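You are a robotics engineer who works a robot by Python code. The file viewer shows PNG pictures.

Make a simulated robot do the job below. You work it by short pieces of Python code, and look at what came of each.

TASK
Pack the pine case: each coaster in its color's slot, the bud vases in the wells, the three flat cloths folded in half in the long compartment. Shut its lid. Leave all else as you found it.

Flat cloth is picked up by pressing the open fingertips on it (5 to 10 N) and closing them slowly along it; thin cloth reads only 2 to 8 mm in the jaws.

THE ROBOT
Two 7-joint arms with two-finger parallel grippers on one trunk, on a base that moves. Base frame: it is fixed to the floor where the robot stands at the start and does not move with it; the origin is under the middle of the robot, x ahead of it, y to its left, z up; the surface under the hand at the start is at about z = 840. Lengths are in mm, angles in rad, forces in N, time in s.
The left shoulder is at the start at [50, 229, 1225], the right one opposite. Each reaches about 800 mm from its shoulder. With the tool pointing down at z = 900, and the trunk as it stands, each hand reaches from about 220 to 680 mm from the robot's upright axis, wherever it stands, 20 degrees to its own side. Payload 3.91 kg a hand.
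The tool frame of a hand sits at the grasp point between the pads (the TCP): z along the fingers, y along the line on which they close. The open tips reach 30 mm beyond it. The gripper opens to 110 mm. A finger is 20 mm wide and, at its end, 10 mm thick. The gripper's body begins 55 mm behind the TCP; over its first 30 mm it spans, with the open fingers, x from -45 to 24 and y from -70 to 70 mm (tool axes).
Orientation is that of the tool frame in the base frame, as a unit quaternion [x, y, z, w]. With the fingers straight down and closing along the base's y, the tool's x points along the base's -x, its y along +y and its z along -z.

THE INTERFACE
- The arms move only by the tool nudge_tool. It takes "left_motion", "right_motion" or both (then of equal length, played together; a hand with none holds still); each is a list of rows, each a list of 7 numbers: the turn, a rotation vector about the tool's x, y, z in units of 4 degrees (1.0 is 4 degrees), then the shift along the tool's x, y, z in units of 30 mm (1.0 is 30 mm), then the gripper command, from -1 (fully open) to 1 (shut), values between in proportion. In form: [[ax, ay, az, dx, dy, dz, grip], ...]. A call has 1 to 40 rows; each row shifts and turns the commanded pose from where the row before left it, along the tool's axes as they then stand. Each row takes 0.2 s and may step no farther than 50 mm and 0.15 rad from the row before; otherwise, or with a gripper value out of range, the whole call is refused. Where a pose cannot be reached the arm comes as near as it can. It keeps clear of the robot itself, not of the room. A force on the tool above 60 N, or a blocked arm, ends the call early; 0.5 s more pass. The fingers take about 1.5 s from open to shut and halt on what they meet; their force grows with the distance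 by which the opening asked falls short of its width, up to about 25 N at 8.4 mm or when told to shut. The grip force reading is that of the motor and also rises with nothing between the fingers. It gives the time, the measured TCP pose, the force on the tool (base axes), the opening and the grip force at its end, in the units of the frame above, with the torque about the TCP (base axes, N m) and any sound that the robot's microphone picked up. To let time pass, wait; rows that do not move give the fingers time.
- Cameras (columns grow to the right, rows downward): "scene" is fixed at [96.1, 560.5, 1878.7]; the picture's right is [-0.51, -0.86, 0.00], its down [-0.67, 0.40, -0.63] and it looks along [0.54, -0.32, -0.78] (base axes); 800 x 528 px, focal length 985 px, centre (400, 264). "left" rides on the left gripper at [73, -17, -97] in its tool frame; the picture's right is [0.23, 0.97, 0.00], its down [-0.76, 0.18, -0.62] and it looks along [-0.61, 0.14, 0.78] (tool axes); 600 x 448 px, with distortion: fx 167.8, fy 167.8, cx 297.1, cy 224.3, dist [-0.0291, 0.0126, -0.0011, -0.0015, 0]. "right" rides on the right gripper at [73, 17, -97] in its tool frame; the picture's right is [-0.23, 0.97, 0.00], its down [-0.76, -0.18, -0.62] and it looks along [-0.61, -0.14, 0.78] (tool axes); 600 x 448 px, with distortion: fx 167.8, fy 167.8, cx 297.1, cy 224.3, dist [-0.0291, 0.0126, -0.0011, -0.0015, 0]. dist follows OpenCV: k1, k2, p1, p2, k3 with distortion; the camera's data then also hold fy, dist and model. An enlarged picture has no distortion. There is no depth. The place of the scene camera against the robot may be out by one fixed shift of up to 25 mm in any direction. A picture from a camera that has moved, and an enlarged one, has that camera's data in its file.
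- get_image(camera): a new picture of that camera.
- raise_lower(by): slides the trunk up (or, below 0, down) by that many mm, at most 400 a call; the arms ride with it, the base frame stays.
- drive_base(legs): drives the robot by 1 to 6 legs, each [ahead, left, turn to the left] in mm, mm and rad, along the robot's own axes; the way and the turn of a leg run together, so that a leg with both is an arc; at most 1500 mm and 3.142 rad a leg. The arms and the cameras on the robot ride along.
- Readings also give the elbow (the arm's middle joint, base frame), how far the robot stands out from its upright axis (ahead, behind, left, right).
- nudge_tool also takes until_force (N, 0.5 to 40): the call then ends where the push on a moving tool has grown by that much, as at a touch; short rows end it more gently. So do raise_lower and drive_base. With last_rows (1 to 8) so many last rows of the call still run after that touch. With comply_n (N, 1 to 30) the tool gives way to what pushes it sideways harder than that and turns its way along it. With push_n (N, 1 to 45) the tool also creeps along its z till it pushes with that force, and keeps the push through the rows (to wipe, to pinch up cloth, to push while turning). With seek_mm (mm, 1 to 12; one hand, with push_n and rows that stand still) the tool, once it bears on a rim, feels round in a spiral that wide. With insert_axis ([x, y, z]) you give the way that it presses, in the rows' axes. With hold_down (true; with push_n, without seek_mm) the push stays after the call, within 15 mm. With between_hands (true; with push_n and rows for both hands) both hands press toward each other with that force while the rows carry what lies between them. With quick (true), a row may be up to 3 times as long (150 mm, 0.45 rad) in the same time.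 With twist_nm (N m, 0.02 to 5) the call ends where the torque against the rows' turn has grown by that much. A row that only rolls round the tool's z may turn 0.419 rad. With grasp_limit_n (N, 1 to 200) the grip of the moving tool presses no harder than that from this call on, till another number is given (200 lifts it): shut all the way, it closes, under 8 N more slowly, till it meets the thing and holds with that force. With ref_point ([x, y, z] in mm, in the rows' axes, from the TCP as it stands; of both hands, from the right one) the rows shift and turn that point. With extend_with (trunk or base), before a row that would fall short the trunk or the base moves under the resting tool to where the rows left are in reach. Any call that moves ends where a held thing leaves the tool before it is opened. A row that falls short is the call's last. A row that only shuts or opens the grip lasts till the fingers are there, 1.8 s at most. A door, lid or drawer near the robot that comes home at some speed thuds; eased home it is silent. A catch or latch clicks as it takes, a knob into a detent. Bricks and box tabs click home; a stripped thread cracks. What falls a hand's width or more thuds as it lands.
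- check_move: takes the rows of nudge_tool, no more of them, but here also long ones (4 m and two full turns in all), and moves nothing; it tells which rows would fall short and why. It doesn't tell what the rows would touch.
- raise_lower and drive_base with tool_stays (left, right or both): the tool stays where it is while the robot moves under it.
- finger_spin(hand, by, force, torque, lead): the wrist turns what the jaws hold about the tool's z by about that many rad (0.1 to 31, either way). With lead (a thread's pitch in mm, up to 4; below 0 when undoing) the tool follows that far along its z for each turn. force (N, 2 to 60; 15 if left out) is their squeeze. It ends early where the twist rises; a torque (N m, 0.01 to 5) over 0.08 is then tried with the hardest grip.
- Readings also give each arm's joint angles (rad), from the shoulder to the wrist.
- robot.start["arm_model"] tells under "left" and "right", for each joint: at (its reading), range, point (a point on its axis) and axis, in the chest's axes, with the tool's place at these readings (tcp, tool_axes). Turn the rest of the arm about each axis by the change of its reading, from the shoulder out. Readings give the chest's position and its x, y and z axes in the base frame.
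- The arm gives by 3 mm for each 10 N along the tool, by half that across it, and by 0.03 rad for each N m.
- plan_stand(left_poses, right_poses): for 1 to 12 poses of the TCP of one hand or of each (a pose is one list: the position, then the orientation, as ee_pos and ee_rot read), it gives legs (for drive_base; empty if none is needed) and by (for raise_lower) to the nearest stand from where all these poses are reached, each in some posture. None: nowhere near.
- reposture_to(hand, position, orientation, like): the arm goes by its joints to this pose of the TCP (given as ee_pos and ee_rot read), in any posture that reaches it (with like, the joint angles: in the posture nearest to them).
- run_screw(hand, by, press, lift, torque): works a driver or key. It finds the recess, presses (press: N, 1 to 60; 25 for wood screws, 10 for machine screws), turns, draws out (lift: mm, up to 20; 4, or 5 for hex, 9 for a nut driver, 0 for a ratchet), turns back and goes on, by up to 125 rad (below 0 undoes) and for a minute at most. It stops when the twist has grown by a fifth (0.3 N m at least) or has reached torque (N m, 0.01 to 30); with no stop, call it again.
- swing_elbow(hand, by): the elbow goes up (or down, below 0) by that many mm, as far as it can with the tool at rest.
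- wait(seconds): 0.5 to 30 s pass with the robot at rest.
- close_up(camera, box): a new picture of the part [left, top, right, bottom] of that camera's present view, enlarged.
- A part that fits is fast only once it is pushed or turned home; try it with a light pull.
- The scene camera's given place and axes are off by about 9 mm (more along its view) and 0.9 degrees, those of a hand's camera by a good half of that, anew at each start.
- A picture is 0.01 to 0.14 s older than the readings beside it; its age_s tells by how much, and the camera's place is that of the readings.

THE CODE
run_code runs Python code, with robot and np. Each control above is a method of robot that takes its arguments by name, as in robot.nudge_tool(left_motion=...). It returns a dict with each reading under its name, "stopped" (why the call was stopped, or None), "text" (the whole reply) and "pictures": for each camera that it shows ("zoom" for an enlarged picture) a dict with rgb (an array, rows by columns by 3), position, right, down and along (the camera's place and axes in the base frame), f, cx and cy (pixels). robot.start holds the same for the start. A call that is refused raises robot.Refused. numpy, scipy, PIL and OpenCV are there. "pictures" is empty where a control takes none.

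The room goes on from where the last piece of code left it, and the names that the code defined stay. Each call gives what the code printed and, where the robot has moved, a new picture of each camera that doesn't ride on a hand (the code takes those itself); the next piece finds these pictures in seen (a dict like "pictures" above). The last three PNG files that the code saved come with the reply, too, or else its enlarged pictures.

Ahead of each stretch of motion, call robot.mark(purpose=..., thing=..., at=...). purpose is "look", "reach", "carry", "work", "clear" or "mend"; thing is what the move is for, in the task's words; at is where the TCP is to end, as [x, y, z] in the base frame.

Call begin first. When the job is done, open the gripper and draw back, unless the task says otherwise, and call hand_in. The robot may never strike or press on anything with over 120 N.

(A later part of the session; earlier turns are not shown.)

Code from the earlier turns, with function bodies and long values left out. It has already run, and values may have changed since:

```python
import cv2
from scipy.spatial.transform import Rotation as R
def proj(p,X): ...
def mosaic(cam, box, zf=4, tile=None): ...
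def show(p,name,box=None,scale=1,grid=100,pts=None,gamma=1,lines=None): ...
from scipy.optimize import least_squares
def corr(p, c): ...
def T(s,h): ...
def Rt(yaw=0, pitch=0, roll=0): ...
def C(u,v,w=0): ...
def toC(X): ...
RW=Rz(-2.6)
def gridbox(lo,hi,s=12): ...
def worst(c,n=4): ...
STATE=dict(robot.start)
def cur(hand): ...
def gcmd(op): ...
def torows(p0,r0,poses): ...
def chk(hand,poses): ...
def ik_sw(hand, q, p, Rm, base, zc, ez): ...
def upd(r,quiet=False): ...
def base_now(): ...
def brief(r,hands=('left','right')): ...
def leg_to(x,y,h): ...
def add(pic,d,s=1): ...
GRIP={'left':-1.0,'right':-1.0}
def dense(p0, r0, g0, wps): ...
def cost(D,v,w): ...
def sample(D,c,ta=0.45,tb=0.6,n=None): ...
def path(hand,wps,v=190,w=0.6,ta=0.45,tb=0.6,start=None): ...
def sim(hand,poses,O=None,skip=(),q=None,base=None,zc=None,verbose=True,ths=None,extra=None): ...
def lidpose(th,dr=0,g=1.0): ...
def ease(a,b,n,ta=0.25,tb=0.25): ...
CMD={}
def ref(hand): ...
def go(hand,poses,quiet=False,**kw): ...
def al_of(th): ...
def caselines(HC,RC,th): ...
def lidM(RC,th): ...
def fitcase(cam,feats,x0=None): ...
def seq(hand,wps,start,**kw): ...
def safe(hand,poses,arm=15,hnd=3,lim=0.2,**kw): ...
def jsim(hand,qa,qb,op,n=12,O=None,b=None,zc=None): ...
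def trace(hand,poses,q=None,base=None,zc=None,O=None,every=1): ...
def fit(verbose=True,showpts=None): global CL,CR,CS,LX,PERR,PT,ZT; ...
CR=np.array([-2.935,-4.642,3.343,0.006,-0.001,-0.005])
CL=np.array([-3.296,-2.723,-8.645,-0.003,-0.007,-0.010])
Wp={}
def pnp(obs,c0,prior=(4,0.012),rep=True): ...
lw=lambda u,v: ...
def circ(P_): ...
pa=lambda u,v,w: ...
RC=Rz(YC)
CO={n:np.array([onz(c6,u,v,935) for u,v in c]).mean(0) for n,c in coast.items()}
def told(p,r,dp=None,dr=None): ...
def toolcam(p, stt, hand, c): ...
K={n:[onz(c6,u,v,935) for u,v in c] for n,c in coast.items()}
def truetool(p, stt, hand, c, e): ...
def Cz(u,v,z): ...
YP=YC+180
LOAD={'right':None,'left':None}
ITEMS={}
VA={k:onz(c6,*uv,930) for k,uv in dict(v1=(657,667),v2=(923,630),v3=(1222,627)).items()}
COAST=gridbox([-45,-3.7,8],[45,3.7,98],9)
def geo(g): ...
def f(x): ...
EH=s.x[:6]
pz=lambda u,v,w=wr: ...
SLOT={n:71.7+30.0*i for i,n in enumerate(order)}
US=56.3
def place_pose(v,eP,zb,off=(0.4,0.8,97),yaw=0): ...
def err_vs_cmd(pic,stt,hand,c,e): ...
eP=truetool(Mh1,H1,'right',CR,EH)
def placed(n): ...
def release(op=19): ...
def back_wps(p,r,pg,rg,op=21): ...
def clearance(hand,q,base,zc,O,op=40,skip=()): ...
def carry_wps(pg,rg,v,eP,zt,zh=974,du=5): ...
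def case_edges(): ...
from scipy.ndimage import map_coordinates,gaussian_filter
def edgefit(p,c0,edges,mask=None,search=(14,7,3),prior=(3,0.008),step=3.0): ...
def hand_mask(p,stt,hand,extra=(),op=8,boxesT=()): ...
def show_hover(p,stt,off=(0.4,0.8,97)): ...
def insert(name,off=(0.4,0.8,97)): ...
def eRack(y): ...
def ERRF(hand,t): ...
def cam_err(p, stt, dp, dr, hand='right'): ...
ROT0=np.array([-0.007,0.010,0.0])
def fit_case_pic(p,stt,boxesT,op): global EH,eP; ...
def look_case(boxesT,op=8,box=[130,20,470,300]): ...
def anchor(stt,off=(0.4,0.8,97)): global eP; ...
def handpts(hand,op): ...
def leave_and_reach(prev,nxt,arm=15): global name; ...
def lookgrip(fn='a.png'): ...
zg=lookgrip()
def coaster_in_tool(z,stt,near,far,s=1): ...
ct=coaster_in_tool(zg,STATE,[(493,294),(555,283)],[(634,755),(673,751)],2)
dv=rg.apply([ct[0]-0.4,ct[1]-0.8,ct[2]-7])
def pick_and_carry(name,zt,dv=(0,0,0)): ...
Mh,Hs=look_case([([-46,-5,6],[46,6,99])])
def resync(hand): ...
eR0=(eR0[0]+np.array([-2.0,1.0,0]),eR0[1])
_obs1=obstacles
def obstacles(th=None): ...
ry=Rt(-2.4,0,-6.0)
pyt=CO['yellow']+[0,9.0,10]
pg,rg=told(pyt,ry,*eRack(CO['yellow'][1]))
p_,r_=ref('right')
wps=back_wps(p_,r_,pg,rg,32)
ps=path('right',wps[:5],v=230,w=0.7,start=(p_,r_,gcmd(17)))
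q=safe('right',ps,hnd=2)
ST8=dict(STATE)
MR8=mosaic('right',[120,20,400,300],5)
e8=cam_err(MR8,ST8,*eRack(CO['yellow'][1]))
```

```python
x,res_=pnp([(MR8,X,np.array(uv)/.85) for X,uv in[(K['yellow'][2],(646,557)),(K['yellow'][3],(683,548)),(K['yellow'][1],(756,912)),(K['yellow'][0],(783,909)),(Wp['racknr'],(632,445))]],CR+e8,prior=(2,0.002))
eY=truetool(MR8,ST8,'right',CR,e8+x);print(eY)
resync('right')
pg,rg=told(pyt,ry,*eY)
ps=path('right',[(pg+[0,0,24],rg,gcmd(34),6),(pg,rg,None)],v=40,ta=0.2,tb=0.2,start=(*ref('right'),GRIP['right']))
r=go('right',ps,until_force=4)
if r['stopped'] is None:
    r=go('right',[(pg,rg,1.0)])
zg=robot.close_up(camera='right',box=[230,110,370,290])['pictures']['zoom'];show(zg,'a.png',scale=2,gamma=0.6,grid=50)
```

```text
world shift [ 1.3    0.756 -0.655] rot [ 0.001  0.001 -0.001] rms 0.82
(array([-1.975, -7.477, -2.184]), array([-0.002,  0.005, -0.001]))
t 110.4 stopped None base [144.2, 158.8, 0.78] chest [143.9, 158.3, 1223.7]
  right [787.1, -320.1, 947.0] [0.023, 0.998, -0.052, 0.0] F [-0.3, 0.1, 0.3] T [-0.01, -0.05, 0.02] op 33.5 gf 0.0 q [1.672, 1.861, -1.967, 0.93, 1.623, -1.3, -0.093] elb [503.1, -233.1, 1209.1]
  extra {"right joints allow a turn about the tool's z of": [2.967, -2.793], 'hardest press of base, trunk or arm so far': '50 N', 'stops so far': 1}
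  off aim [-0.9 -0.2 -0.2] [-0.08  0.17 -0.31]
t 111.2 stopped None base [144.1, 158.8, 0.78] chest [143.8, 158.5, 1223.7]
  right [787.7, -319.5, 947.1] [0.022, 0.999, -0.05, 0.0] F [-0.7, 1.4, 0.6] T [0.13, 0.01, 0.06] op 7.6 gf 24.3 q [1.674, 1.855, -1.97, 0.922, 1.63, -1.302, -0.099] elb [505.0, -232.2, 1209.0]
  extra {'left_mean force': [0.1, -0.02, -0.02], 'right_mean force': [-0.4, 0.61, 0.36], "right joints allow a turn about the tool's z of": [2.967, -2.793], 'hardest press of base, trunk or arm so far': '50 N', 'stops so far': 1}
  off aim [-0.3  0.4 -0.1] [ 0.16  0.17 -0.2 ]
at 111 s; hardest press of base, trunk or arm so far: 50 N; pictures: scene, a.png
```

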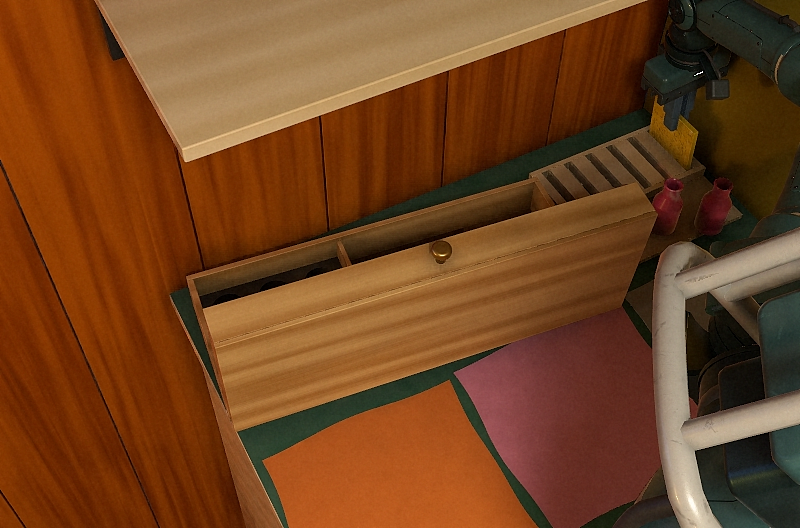

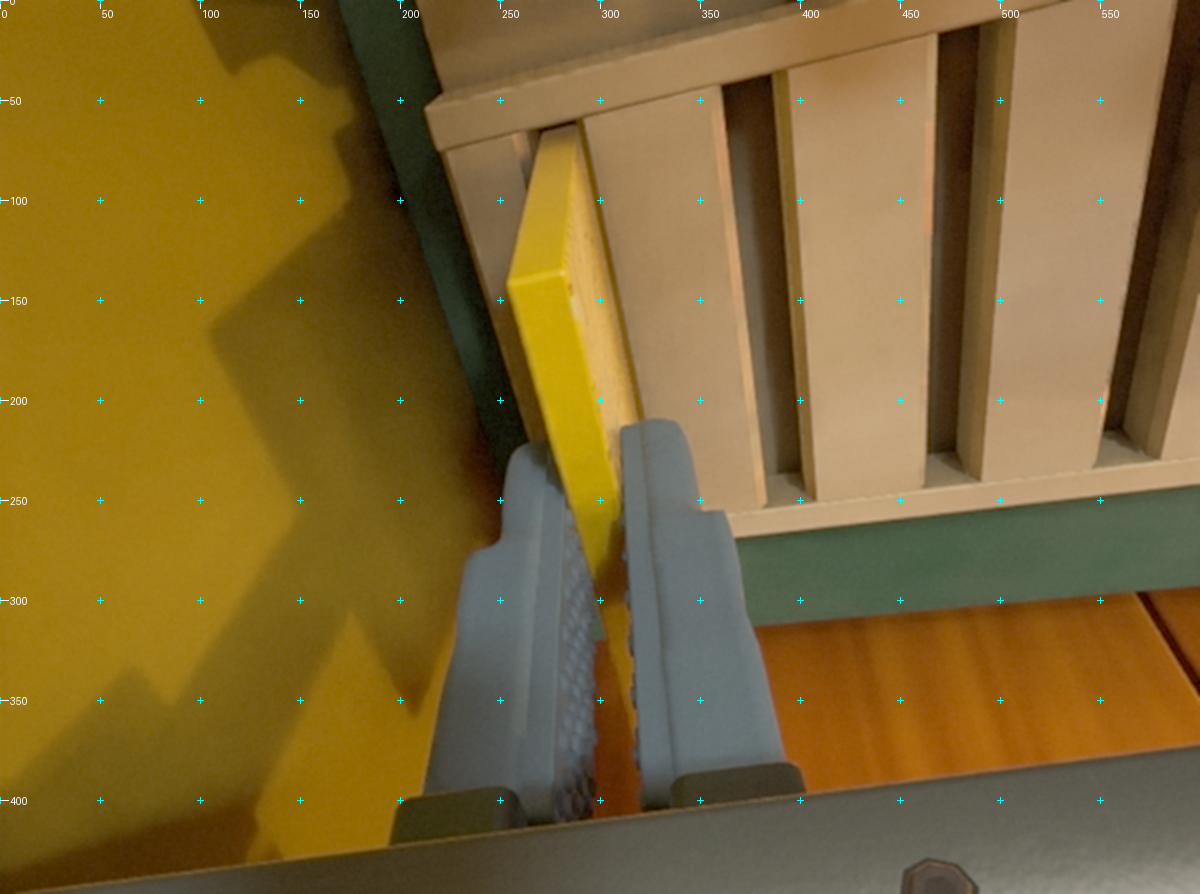

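```python
ITEMS.pop('c_yellow');LOAD['right']=COAST+[0,0,2]
pg,rg=ref('right');wps=carry_wps(pg,rg,SLOT['yellow'],eP,1055,zh=976);wps[0]=(pg-rg.apply([0,0,50]),rg,None,15);wps[1]=(np.array([pg[0],pg[1]+55,1030]),Rt(4),None,30)
ps=path('right',wps,v=230,w=0.7,start=(pg,rg,1.0))
safe('right',ps,hnd=4,skip={('load','rack'),('load','table')})
robot.mark(purpose='carry',thing='yellow coaster',at=Cz(US,SLOT['yellow'],945).round().tolist())
r=go('right',ps)
Mh,Hs=look_case([([-47,-5,6],[47,6,101])]);show_hover(Mh,Hs,(0.4,0.8,99));YLAST=cur('right')[0][1]
```

```text
sim 28 rows q [ 1.51  1.01 -1.66  1.56  1.53 -1.42 -1.64] elb [ 647.  -20. 1211.] err 0.0 lim 0.41 [('body-rightwall', 4), ('load-caseN', 7), ('load-v1n', 10), ('load-ribs', 11), ('load-c_red', 15)]
t 117.0 stopped None base [144.2, 158.8, 0.78] chest [144.0, 158.2, 1223.3]
  right [737.8, 265.9, 979.4] [0.997, -0.083, 0.005, -0.006] F [-0.3, 0.3, -0.9] T [-0.04, -0.03, -0.01] op 7.6 gf 25.6 q [1.499, 1.009, -1.639, 1.559, 1.527, -1.429, -1.641] elb [645.9, -20.0, 1208.9]
  extra {"right joints allow a turn about the tool's z of": [4.538, -1.222], 'hardest press of base, trunk or arm so far': '50 N', 'stops so far': 1}
  off aim [ 0.2 -0.  -0.3] [ 0.24 -0.05 -0.1 ]
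edgefit n 339 median px 0.51
tool err (array([ 4.905, -1.22 , -3.54 ]), array([ 0.004,  0.036, -0.001]))
bottom at [ 61.301 101.573 -22.818]
at 117 s; hardest press of base, trunk or arm so far: 50 N; pictures: scene, a.png
```

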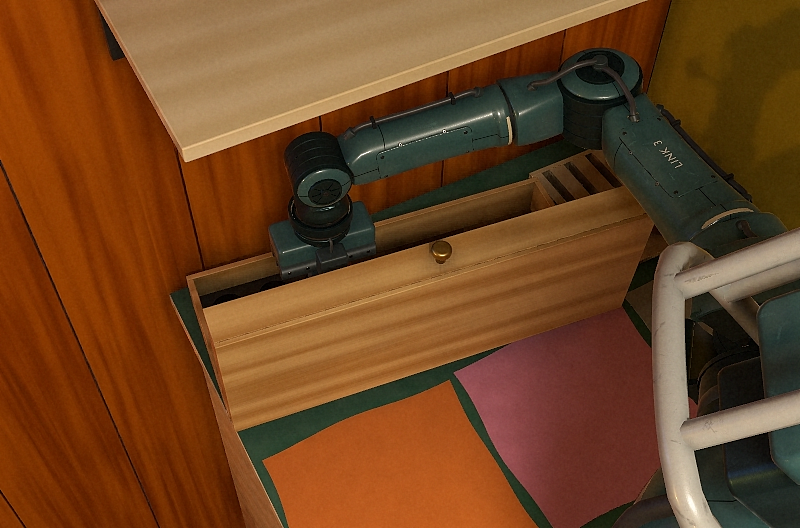

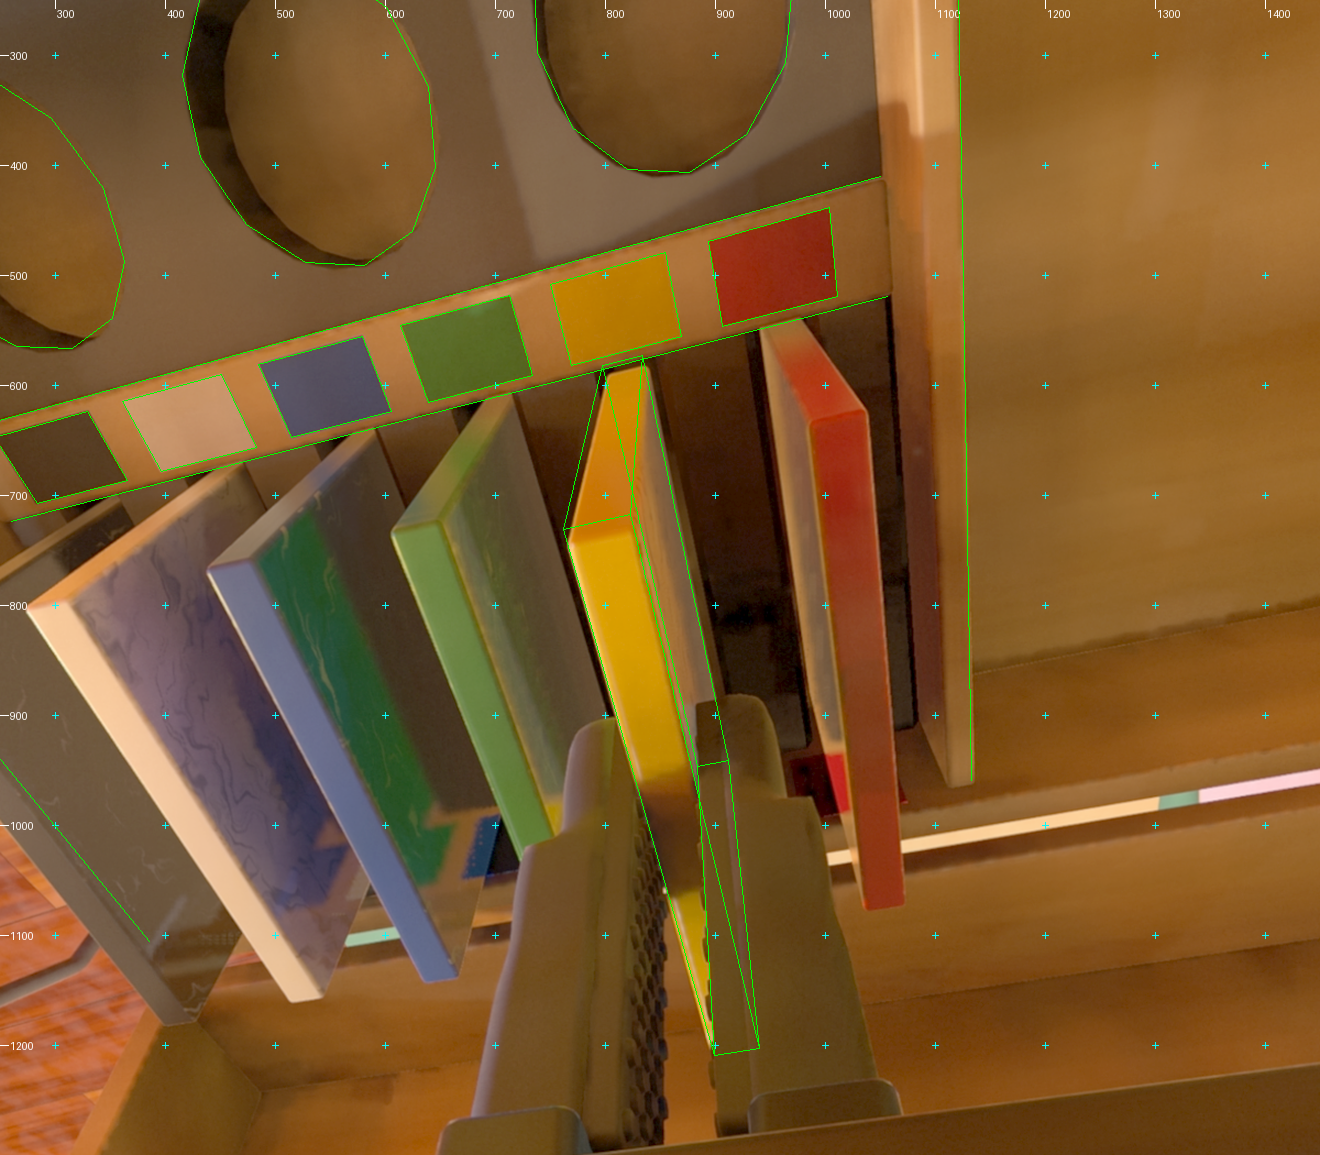

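```python
offY=(-1.5,1.1,99.5)
anchor(Hs,offY);resync('right')
bt=insert('yellow',off=offY)
placed('yellow');LOAD['right']=None
def eRack(y): return (np.array([-2.0,-4.6-0.016*max(0,-145-y),-1.8]),np.array([-0.003,0.004,0]))
PV=15
def vase_grasp(top,yaw):
    r=Rt(yaw,PV);return np.array(top)+[0,0,-2]-r.apply([0,0,12]),r
pv,rv=told(*vase_grasp(VA['v1'],-2.4),*eRack(-176))
p_,r_=ref('right')
wps=[(p_+[0,0,42],r_,None,12),(Cz(US+25,toC(p_)[1]-45,1005),Rt(YP-10),None,25),(Cz(125,-130,1010),Rt(75,8),gcmd(40),90),(np.array([745,-170,1005.]),Rt(5,PV),gcmd(46),35),(pv+[0,0,42],rv,None)]
ps=path('right',wps,v=230,w=0.7,start=(p_,r_,gcmd(17)))
q=safe('right',ps,hnd=2);q=sim('right',[(pv,rv,gcmd(46))],q=q)[0]
WELL=[Cz(151.6,v,845) for v in(208.5,146.0,83.5)]
def vase_place(i,zb,yaw=25):
    return vase_grasp(np.r_[WELL[i][:2],zb+85],yaw)
def vase_carry_wps(pv,rv,i,e):
    ph,rh=told(*vase_place(i,874),*e)
    return [(pv+[0,0,35],rv,None,15),(np.array([max(pv[0]+55,745),pv[1]+25,1010]),Rt(0,PV),None,45),(Cz(152,-215,1022),Rt(5,PV),None,60),(np.r_[ph[:2]-RC[:2,1]*22,1020],rh,None,18),(np.r_[ph[:2],1005],rh,None,8),(ph,rh,None)]
VASE=np.vstack([np.array([[r*np.cos(a),r*np.sin(a),z] for a in np.linspace(0,6.28,13)[:-1] for r,z in((20,-85),(20,-60),(20,-33),(13,0))])])
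def vase_load():
    p,r=vase_grasp([0,0,0],0);return r.inv().apply(VASE-p)
it=dict(ITEMS);ITEMS.pop('v1');ITEMS.pop('v1n');LOAD['right']=vase_load()
ps2=path('right',vase_carry_wps(pv,rv,0,eP),v=200,w=0.7,start=(pv,rv,1.0));sim('right',ps2+[(*told(*vase_place(0,845),*eP),1.0)],q=q,skip={('load','ribs'),('load','table')})
ITEMS.update(it);LOAD['right']=None
```

```text
anchored (array([ 2.348, -0.128, -3.522]), array([-0.007,  0.01 ,  0.   ]))
t 119.3 stopped stopped in row 6 (right hand): the force on the tool changed by as much as was asked; the commanded pose now lies on the row's line, as far along as the tool got base [144.2, 158.8, 0.78] chest [143.8, 158.2, 1223.2]
  right [735.4, 267.0, 947.6] [0.997, -0.083, 0.004, -0.006] F [-0.1, -0.6, 1.4] T [0.0, 0.03, 0.02] op 7.6 gf 24.6 q [1.435, 0.991, -1.648, 1.539, 1.496, -1.367, -1.637] elb [646.0, -15.9, 1196.0]
  extra {"right joints allow a turn about the tool's z of": [4.538, -1.222], 'hardest press of base, trunk or arm so far': '50 N', 'stops so far': 1, 'stopped in row 6 (right hand)': "the force on the tool changed by as much as was asked; the commanded pose now lies on the row's line, as far along as the tool got"}
  off aim [-0.  -0.1  4.1] [ 0.25  0.06 -0.1 ]
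bottom at [ 56.641 101.958 -55.123]
sim 26 rows q [ 1.49  2.28 -1.73  1.95  1.4  -1.11  0.53] elb [ 381. -277. 1235.] err 0.0 lim 0.28 [('finger-c_yellow', 3), ('finger-c_green', 5), ('finger-c_red', 8), ('elbow-rightwall', 22), ('finger-v1n', 22)]
sim 1 rows q [ 1.51  2.25 -1.88  1.92  1.34 -0.99  0.57] elb [ 392. -276. 1228.] err 0.0 lim 0.32 [('finger-v1', 3), ('finger-v2', 7), ('finger-v2n', 8), ('finger-v1n', 9), ('elbow-rightwall', 23)]
sim 20 rows q [ 1.39  0.68 -1.57  1.    1.33 -1.19  0.71] elb [ 644.   78. 1178.] err 0.1 lim 0.3 [('load-caseF', 8), ('load-caseL', 12), ('load-rack', 12), ('finger-caseF', 17), ('load-v2', 20)]
at 119 s; hardest press of base, trunk or arm so far: 50 N; pictures: scene, b.png
```

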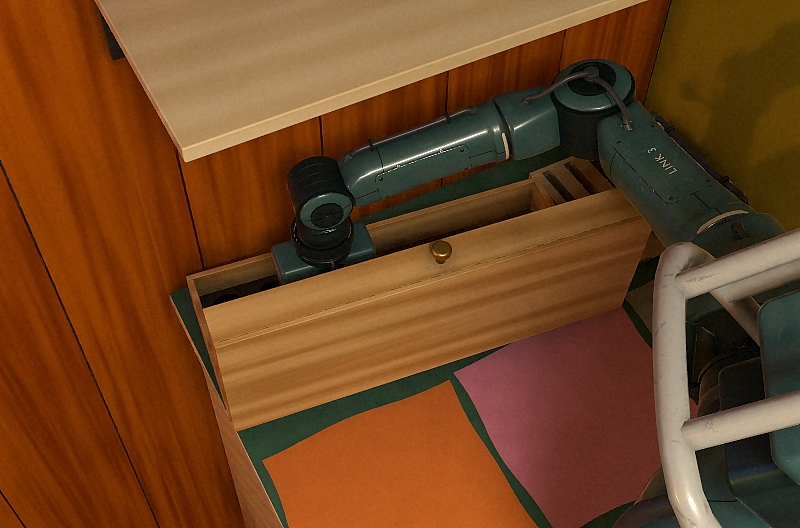

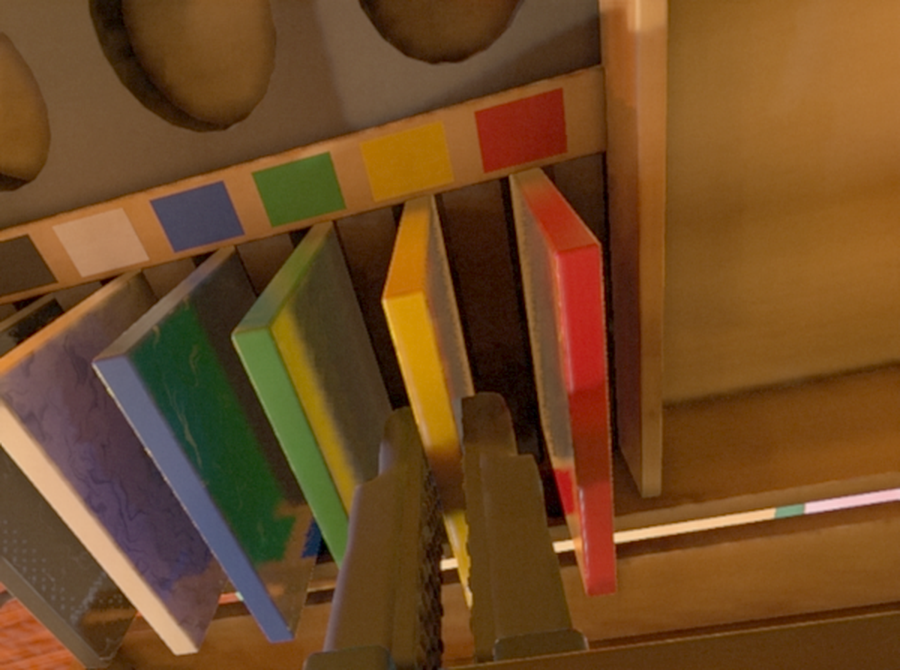

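```python
wps[3]=(wps[3][0],wps[3][1],gcmd(43),35)
ps=path('right',wps,v=230,w=0.7,start=(p_,r_,gcmd(17)));safe('right',ps,hnd=2)
robot.mark(purpose='clear',thing='yellow coaster',at=(p_+[0,0,42]).round().tolist());release(17)
robot.mark(purpose='reach',thing='first bud vase',at=pv.round().tolist())
r=go('right',ps)
def ring(c,r,n=32): a=np.linspace(0,2*np.pi,n+1);return np.array(c)+np.c_[r*np.cos(a),r*np.sin(a),0*a]
def vase_lines(top): return [ring(top,13.4),ring(np.array(top)-[0,0,84],20.1)]
ST9=dict(STATE);MR9=mosaic('right',[100,40,460,300],4);e9=cam_err(MR9,ST9,*eRack(-176))
show(corr(MR9,CR+e9),'a.png',scale=1,gamma=0.6,pts=[Wp['racknr'],Wp['rackfl'],C(190,-250,0),C(182,-242,0)],lines=sum([vase_lines(VA[k]) for k in VA],[]))
```

```text
sim 26 rows q [ 1.49  2.28 -1.73  1.95  1.4  -1.11  0.53] elb [ 381. -277. 1235.] err 0.0 lim 0.28 [('finger-c_yellow', 3), ('finger-c_green', 5), ('finger-c_red', 8), ('finger-v1n', 21), ('elbow-rightwall', 22)]
t 125.5 stopped None base [144.2, 158.8, 0.78] chest [143.8, 158.3, 1224.7]
  right [704.1, -170.8, 986.0] [0.021, 0.991, -0.002, 0.135] F [-0.1, 0.2, 0.6] T [-0.02, 0.03, -0.01] op 42.5 gf 0.0 q [1.504, 2.285, -1.735, 1.951, 1.393, -1.119, 0.534] elb [380.1, -276.9, 1234.0]
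  extra {"right joints allow a turn about the tool's z of": [2.443, -3.491], 'hardest press of base, trunk or arm so far': '50 N', 'stops so far': 1}
  off aim [ 1.2 -0.1  2.6] [-0.1  -0.29 -0.02]
at 125 s; hardest press of base, trunk or arm so far: 50 N; pictures: scene, a.png
```

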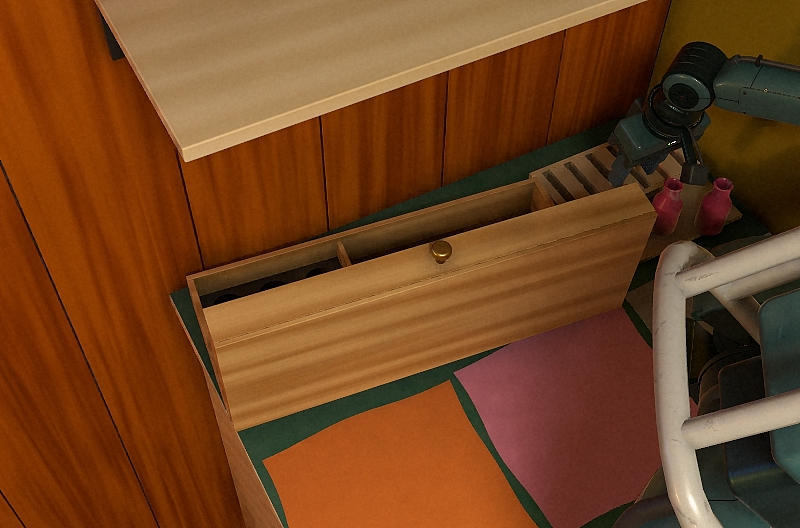

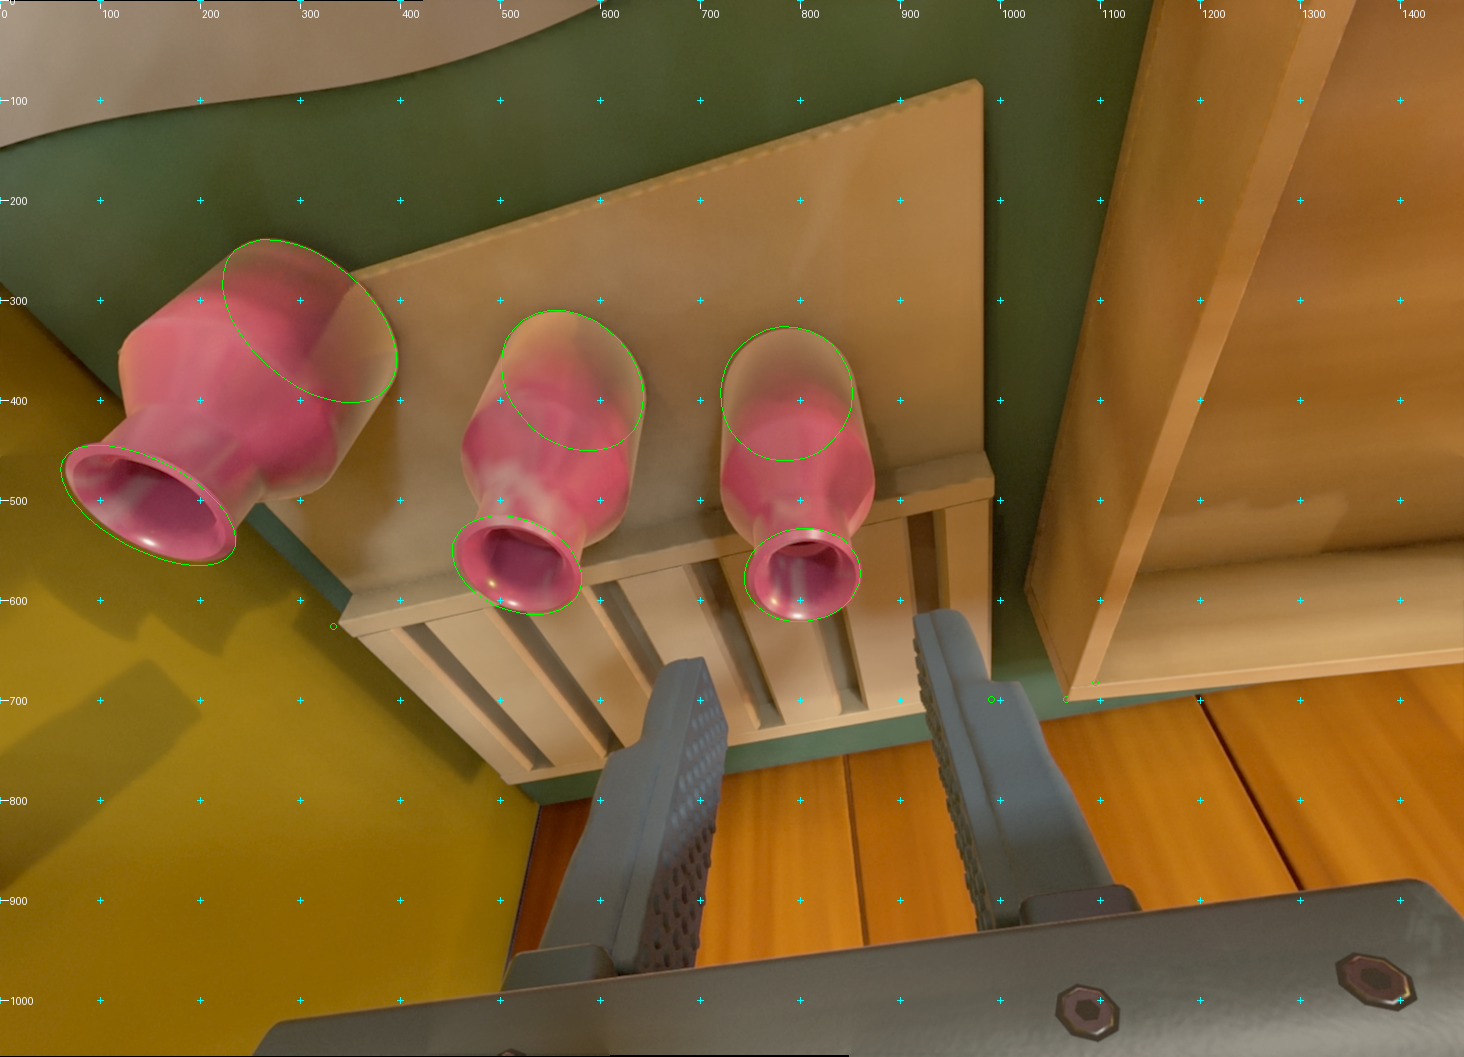

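```python
resync('right')
ps=path('right',[(pv+[0,0,22],rv,None,8),(pv,rv,None)],v=90,ta=0.3,tb=0.4,start=(*ref('right'),GRIP['right']))
r=go('right',ps)
r=go('right',[(pv,rv,1.0)])
def look_vase(fn='a.png'):
    z=robot.close_up(camera='right',box=[220,100,380,280])['pictures']['zoom'];tc=toolcam(z,STATE,'right',CR)
    p,r=vase_grasp([0,0,0],0);show(tc,fn,scale=2,gamma=0.7,grid=50,lines=[r.inv().apply(l-p) for l in vase_lines([0,0,0])]);return z
zv=look_vase()
```

```text
t 126.9 stopped None base [144.2, 158.8, 0.78] chest [143.8, 158.3, 1224.7]
  right [702.6, -170.2, 941.2] [0.019, 0.991, -0.005, 0.132] F [-0.2, 0.0, 0.6] T [0.01, 0.0, 0.0] op 42.5 gf 0.1 q [1.506, 2.243, -1.881, 1.918, 1.326, -0.993, 0.574] elb [392.9, -274.9, 1230.1]
  extra {"right joints allow a turn about the tool's z of": [2.793, -3.491], 'hardest press of base, trunk or arm so far': '50 N', 'stops so far': 1}
  off aim [-0.3  0.5 -0.2] [-0.46  0.06  0.17]
t 127.6 stopped None base [144.2, 158.8, 0.78] chest [143.6, 158.5, 1224.8]
  right [702.3, -169.5, 942.5] [0.019, 0.991, -0.004, 0.132] F [-0.3, 0.6, 3.3] T [0.05, 0.01, 0.0] op 25.6 gf 25.4 q [1.508, 2.244, -1.878, 1.918, 1.33, -0.995, 0.572] elb [391.9, -274.9, 1230.0]
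  extra {'left_mean force': [0.17, -0.11, -0.07], 'right_mean force': [-0.23, 0.33, 1.8], "right joints allow a turn about the tool's z of": [2.793, -3.491], 'hardest press of base, trunk or arm so far': '50 N', 'stops so far': 1}
  off aim [-0.6  1.2  1.1] [-0.35  0.06  0.18]
at 128 s; hardest press of base, trunk or arm so far: 50 N; pictures: scene, a.png
```

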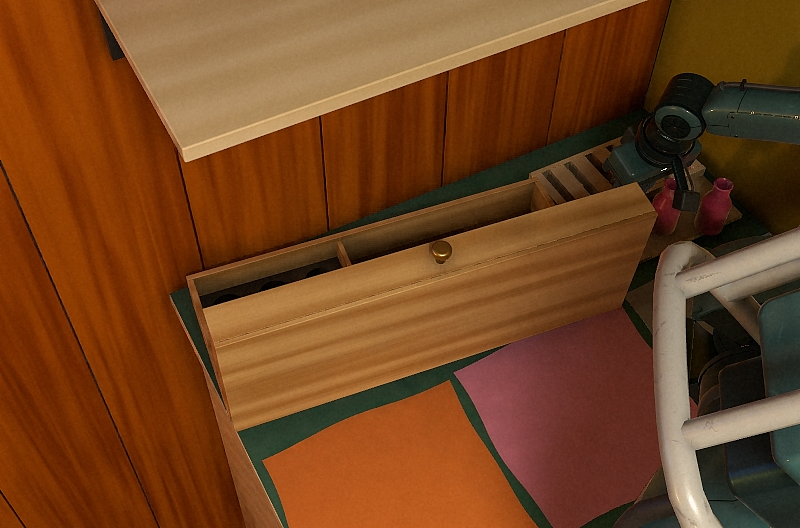

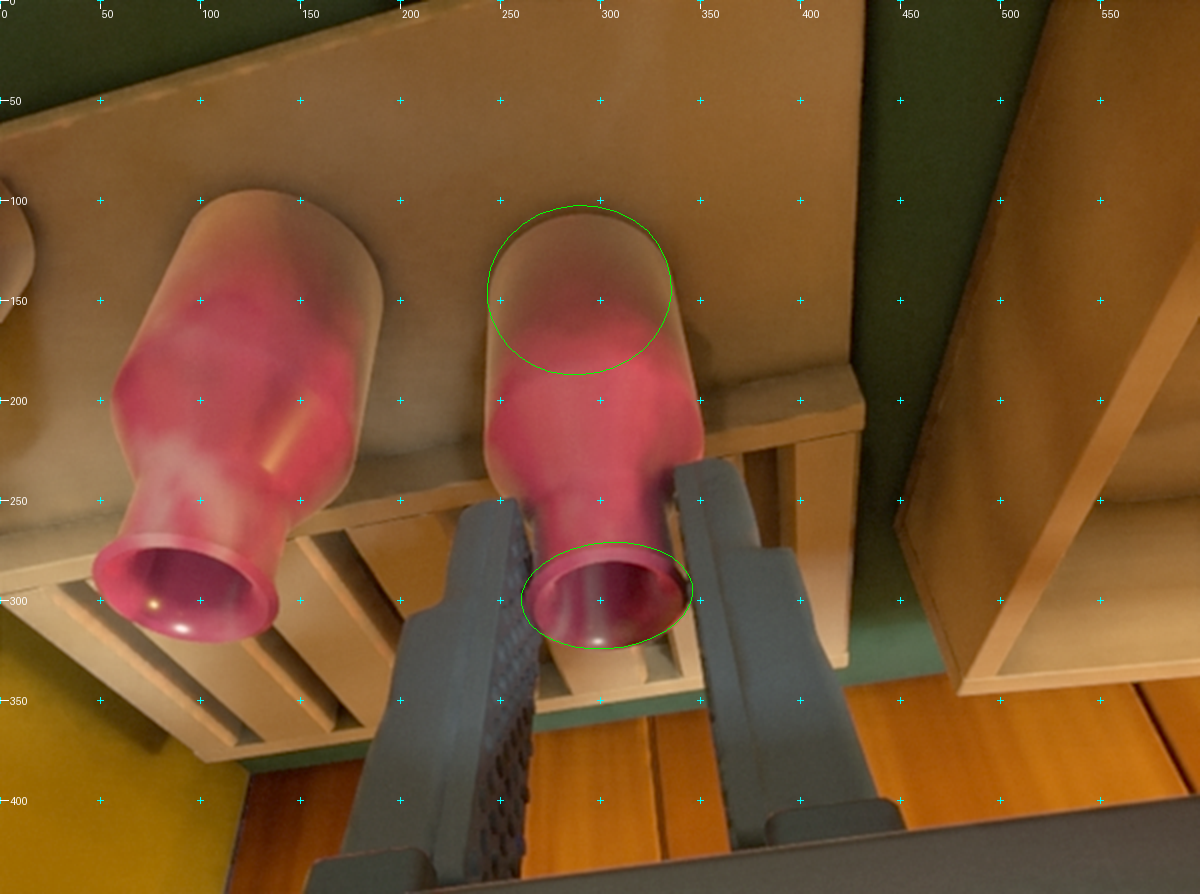

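```python
def carry_vase(key,i,e):
    ITEMS.pop(key,None);ITEMS.pop(key+'n',None);LOAD['right']=vase_load()
    pv,rv=ref('right');ps=path('right',vase_carry_wps(pv,rv,i,e),v=190,w=0.7,ta=0.5,tb=0.7,start=(pv,rv,1.0))
    safe('right',ps,hnd=5,skip={('load','table')})
    robot.mark(purpose='carry',thing='bud vase',at=vase_place(i,845)[0].round().tolist())
    return go('right',ps)
def hover_vase(i):
    global Mh,Hs
    Hs=dict(STATE);Mh=mosaic('right',[110,0,490,300],5)
    p,r=vase_grasp([0,0,0],0);V=r.inv().apply(VASE-p);fit_case_pic(Mh,Hs,[(V.min(0)-1,V.max(0)+1)],26)
    t,M=T(Hs,'right');tt=t+eP[0];MM=R.from_rotvec(eP[1]).as_matrix()@M
    ln=[np.array(e) for e in case_edges()]+[r.inv().apply(l-p)@MM.T+tt for l in vase_lines([0,0,0])]
    show(corr(Mh,CR+EH),'a.png',[500,250,1450,1150],scale=1.4,gamma=0.55,lines=ln,grid=50)
    print('nominal base at',toC(tt+MM@r.inv().apply(np.array([0,0,-85])-p)))
r=carry_vase('v1',0,(np.array([1.,-1,-5.5]),ROT0))
hover_vase(0)
```

```text
sim 20 rows q [ 1.44  0.69 -1.56  1.02  1.35 -1.24  0.71] elb [ 646.   76. 1193.] err 0.0 lim 0.3 [('load-caseF', 7), ('load-ribs', 10), ('load-caseL', 11), ('load-rack', 12), ('load-caseR', 20)]
t 132.1 stopped None base [144.2, 158.8, 0.78] chest [143.7, 158.5, 1223.5]
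  right [841.9, 356.8, 971.0] [-0.217, 0.967, 0.028, 0.133] F [-0.1, 0.4, -0.2] T [-0.05, 0.01, -0.01] op 25.6 gf 25.3 q [1.443, 0.689, -1.574, 1.021, 1.349, -1.239, 0.714] elb [646.0, 77.0, 1192.0]
  extra {"right joints allow a turn about the tool's z of": [2.269, -3.665], 'hardest press of base, trunk or arm so far': '50 N', 'stops so far': 1}
  off aim [-1.4  1.1 -3.1] [-0.33 -0.07  0.27]
edgefit n 27 median px 0.07
tool err (array([ 1.864, -1.441, -6.775]), array([-0.007,  0.01 ,  0.001]))
nominal base at [151.225 208.54  -30.068]
at 132 s; hardest press of base, trunk or arm so far: 50 N; pictures: scene, a.png
```

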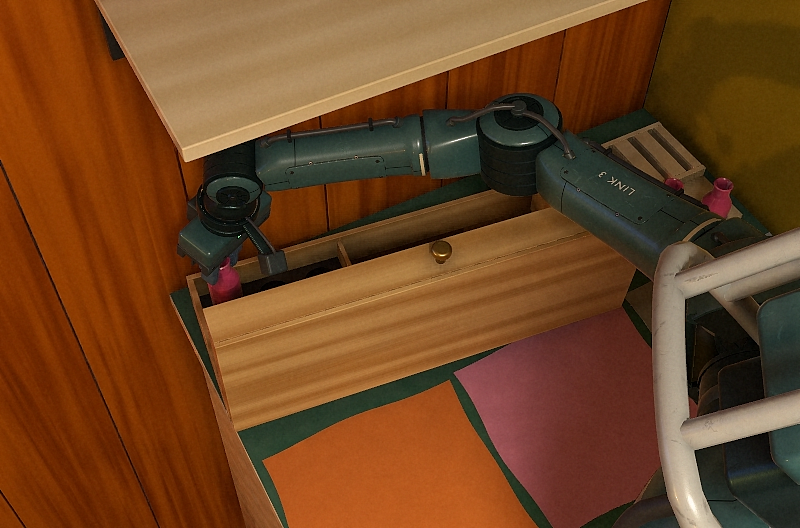

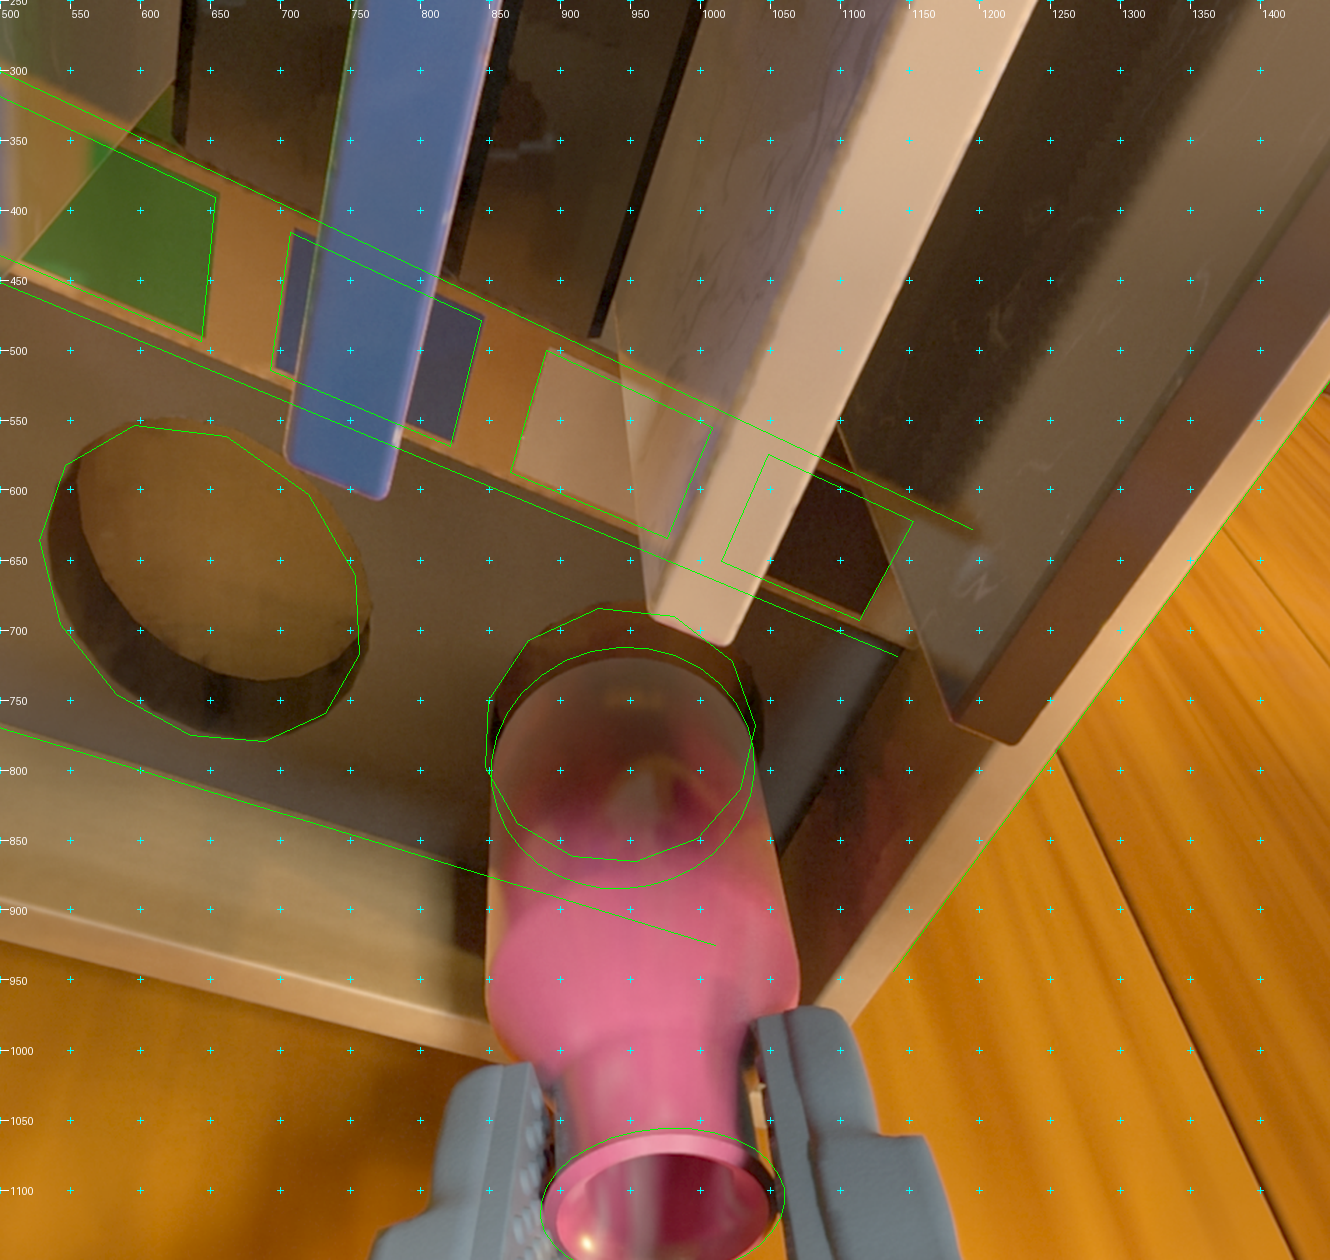

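```python
def hand_mask(p,stt,hand,extra=(),op=8,boxesT=()):
    m=np.zeros(p['rgb'].shape[:2],np.uint8);tc=toolcam(p,stt,hand,CR if hand=='right' else CL)
    def fill(cam,X):
        X=X[(X-cam['position'])@cam['along']>25]
        if len(X)>3: cv2.fillConvexPoly(m,cv2.convexHull(proj(cam,X).clip(-6000,6000).astype(np.int32)),1)
    fill(tc,gridbox([-12,-op/2-18,-55],[12,op/2+18,32]))
    for b in boxesT: fill(tc,gridbox(*b) if isinstance(b,tuple) else b)
    for cam,(o,M,lo,hi) in extra: fill(cam,gridbox(lo,hi)@M.T+o)
    return cv2.dilate(m,np.ones((17,17),np.uint8))>0
def case_edges():
    E=[]
    for i in range(6):
        v=71.2+30.07*i;c=[(119.65,v+11.03),(119.65,v-11.03),(105.7,v-11.03),(105.7,v+11.03)]
        E+=[((*c[j],-35.1),(*c[(j+1)%4],-35.1)) for j in range(4)]
    E+=[((182,240,-38.6),(182,52,-38.6)),((103.6,240.6,-35.1),(103.6,51,-35.1))]
    for v in(83.5,146,208.5):
        a=np.linspace(0,2*np.pi,25);E+=[((151.6+21.6*np.cos(a[j]),v+21.6*np.sin(a[j]),-38.6),(151.6+21.6*np.cos(a[j+1]),v+21.6*np.sin(a[j+1]),-38.6)) for j in range(24)]
    return [(C(*a),C(*b)) for a,b in E]
def ringfit(cam,c0,rad,angs,sr=12):
    im=gaussian_filter(np.sqrt(cam['rgb'].astype(np.float32)),(1.5,1.5,0));d=np.zeros(2);U=np.c_[np.cos(angs),np.sin(angs),0*angs]
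    for s_ in(sr,6,3):
        X=c0+np.r_[d,0]+rad*U;uv=proj(cam,X);t=proj(cam,X+np.cross([0,0,1],U)*.1)-uv;t/=np.linalg.norm(t,axis=1)[:,None];nn=np.c_[-t[:,1],t[:,0]]
        ss=np.arange(-s_,s_+.01,.5);Pq=uv[:,None]+ss[None,:,None]*nn[:,None]-.5
        g=np.linalg.norm(np.gradient(np.stack([map_coordinates(im[...,k],[Pq[...,1],Pq[...,0]],order=1) for k in range(3)],-1),axis=1),axis=-1)
        tg=uv+ss[g.argmax(1)][:,None]*nn
        r=least_squares(lambda y:((proj(cam,c0+np.r_[y,0]+rad*U)-tg)*nn).sum(1),d,loss='cauchy',f_scale=1.5);d=r.x
    print('ring shift',d.round(2),'median',np.median(np.abs(r.fun)).round(2));return c0+np.r_[d,0]
def measure_vase(i):
    global VB
    p,r=vase_grasp([0,0,0],0);V=r.inv().apply(VASE-p);fit_case_pic(Mh,Hs,[V],26)
    t,M=T(Hs,'right');tt=t+eP[0];MM=R.from_rotvec(eP[1]).as_matrix()@M;cam=corr(Mh,CR+EH)
    b0=tt+MM@r.inv().apply(np.array([0,0,-84])-p);a0=np.arctan2(*(cam['position']-b0)[1::-1])
    VB=ringfit(cam,b0,20.1,a0+np.radians(np.linspace(-70,70,40)))
    print('vase foot',toC(VB),'well',toC(WELL[i]))
    show(cam,'a.png',[500,350,1350,1150],scale=1.5,gamma=0.5,lines=[np.array(e) for e in case_edges()]+[ring(VB,20.1)],grid=50)
measure_vase(0)
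```

```text
edgefit n 186 median px 0.73
tool err (array([ 2.082, -2.09 , -5.829]), array([-0.007,  0.008, -0.001]))
ring shift [1.35 0.5 ] median 0.42
vase foot [152.896 208.665 -28.118] well [151.6 208.5 -54.7]
at 132 s; hardest press of base, trunk or arm so far: 50 N; pictures: a.png
```

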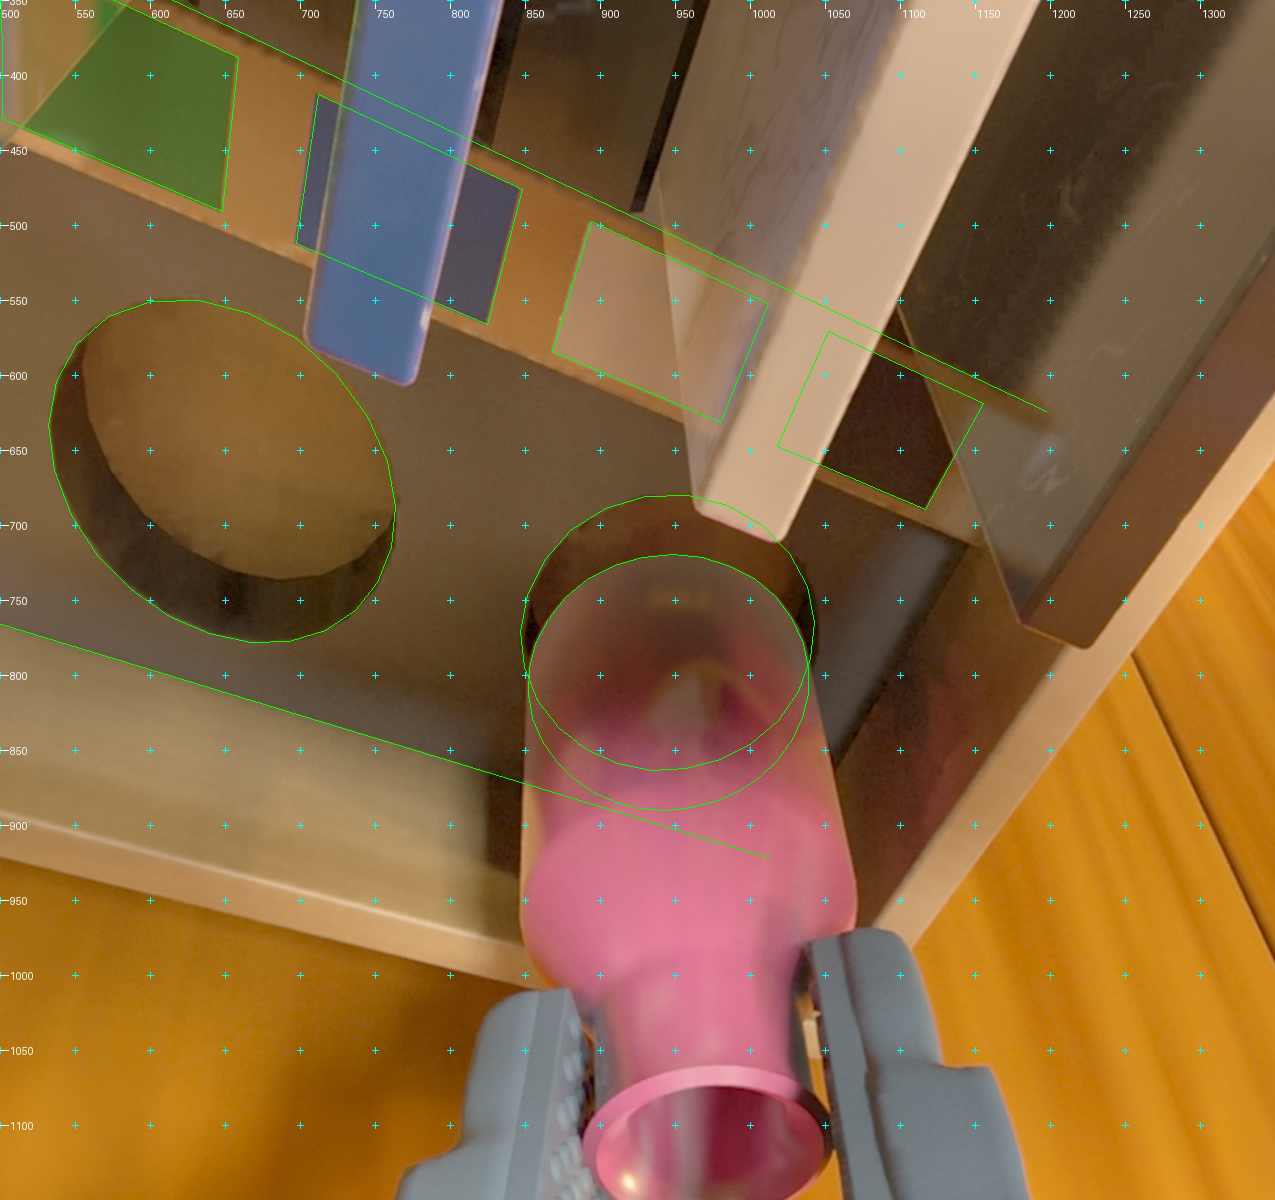

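```python
def insert_vase(i):
    resync('right');p0,r0=ref('right');d=WELL[i]-VB;dz=VB[2]-846
    ps=path('right',[(p0+[d[0],d[1],-4],r0,None,2),(p0+[d[0],d[1],-dz-4],r0,None)],v=35,ta=0.2,tb=0.2,start=(p0,r0,1.0))
    r=go('right',ps,until_force=3.5)
    sunk=p0[2]-cur('right')[0][2];print('sunk',sunk,'needed',dz)
    z=robot.close_up(camera='right',box=[190,90,410,270])['pictures']['zoom'];show(z,'b.png',scale=1.6,gamma=0.55,grid=0)
    return dz-sunk
left_=insert_vase(0)
```

```text
t 133.8 stopped None base [144.2, 158.8, 0.78] chest [143.4, 158.3, 1223.6]
  right [840.0, 356.7, 942.2] [-0.217, 0.967, 0.029, 0.133] F [0.2, -0.1, 2.0] T [-0.09, 0.05, -0.01] op 25.6 gf 24.6 q [1.389, 0.675, -1.573, 0.997, 1.332, -1.189, 0.717] elb [644.2, 80.1, 1178.0]
  extra {"right joints allow a turn about the tool's z of": [2.269, -3.665], 'hardest press of base, trunk or arm so far': '50 N', 'stops so far': 1}
  off aim [-0.6 -0.1  0.8] [-0.05 -0.01  0.15]
sunk 28.799999999999955 needed 25.582358235049355
at 134 s; hardest press of base, trunk or arm so far: 50 N; pictures: scene, b.png
```

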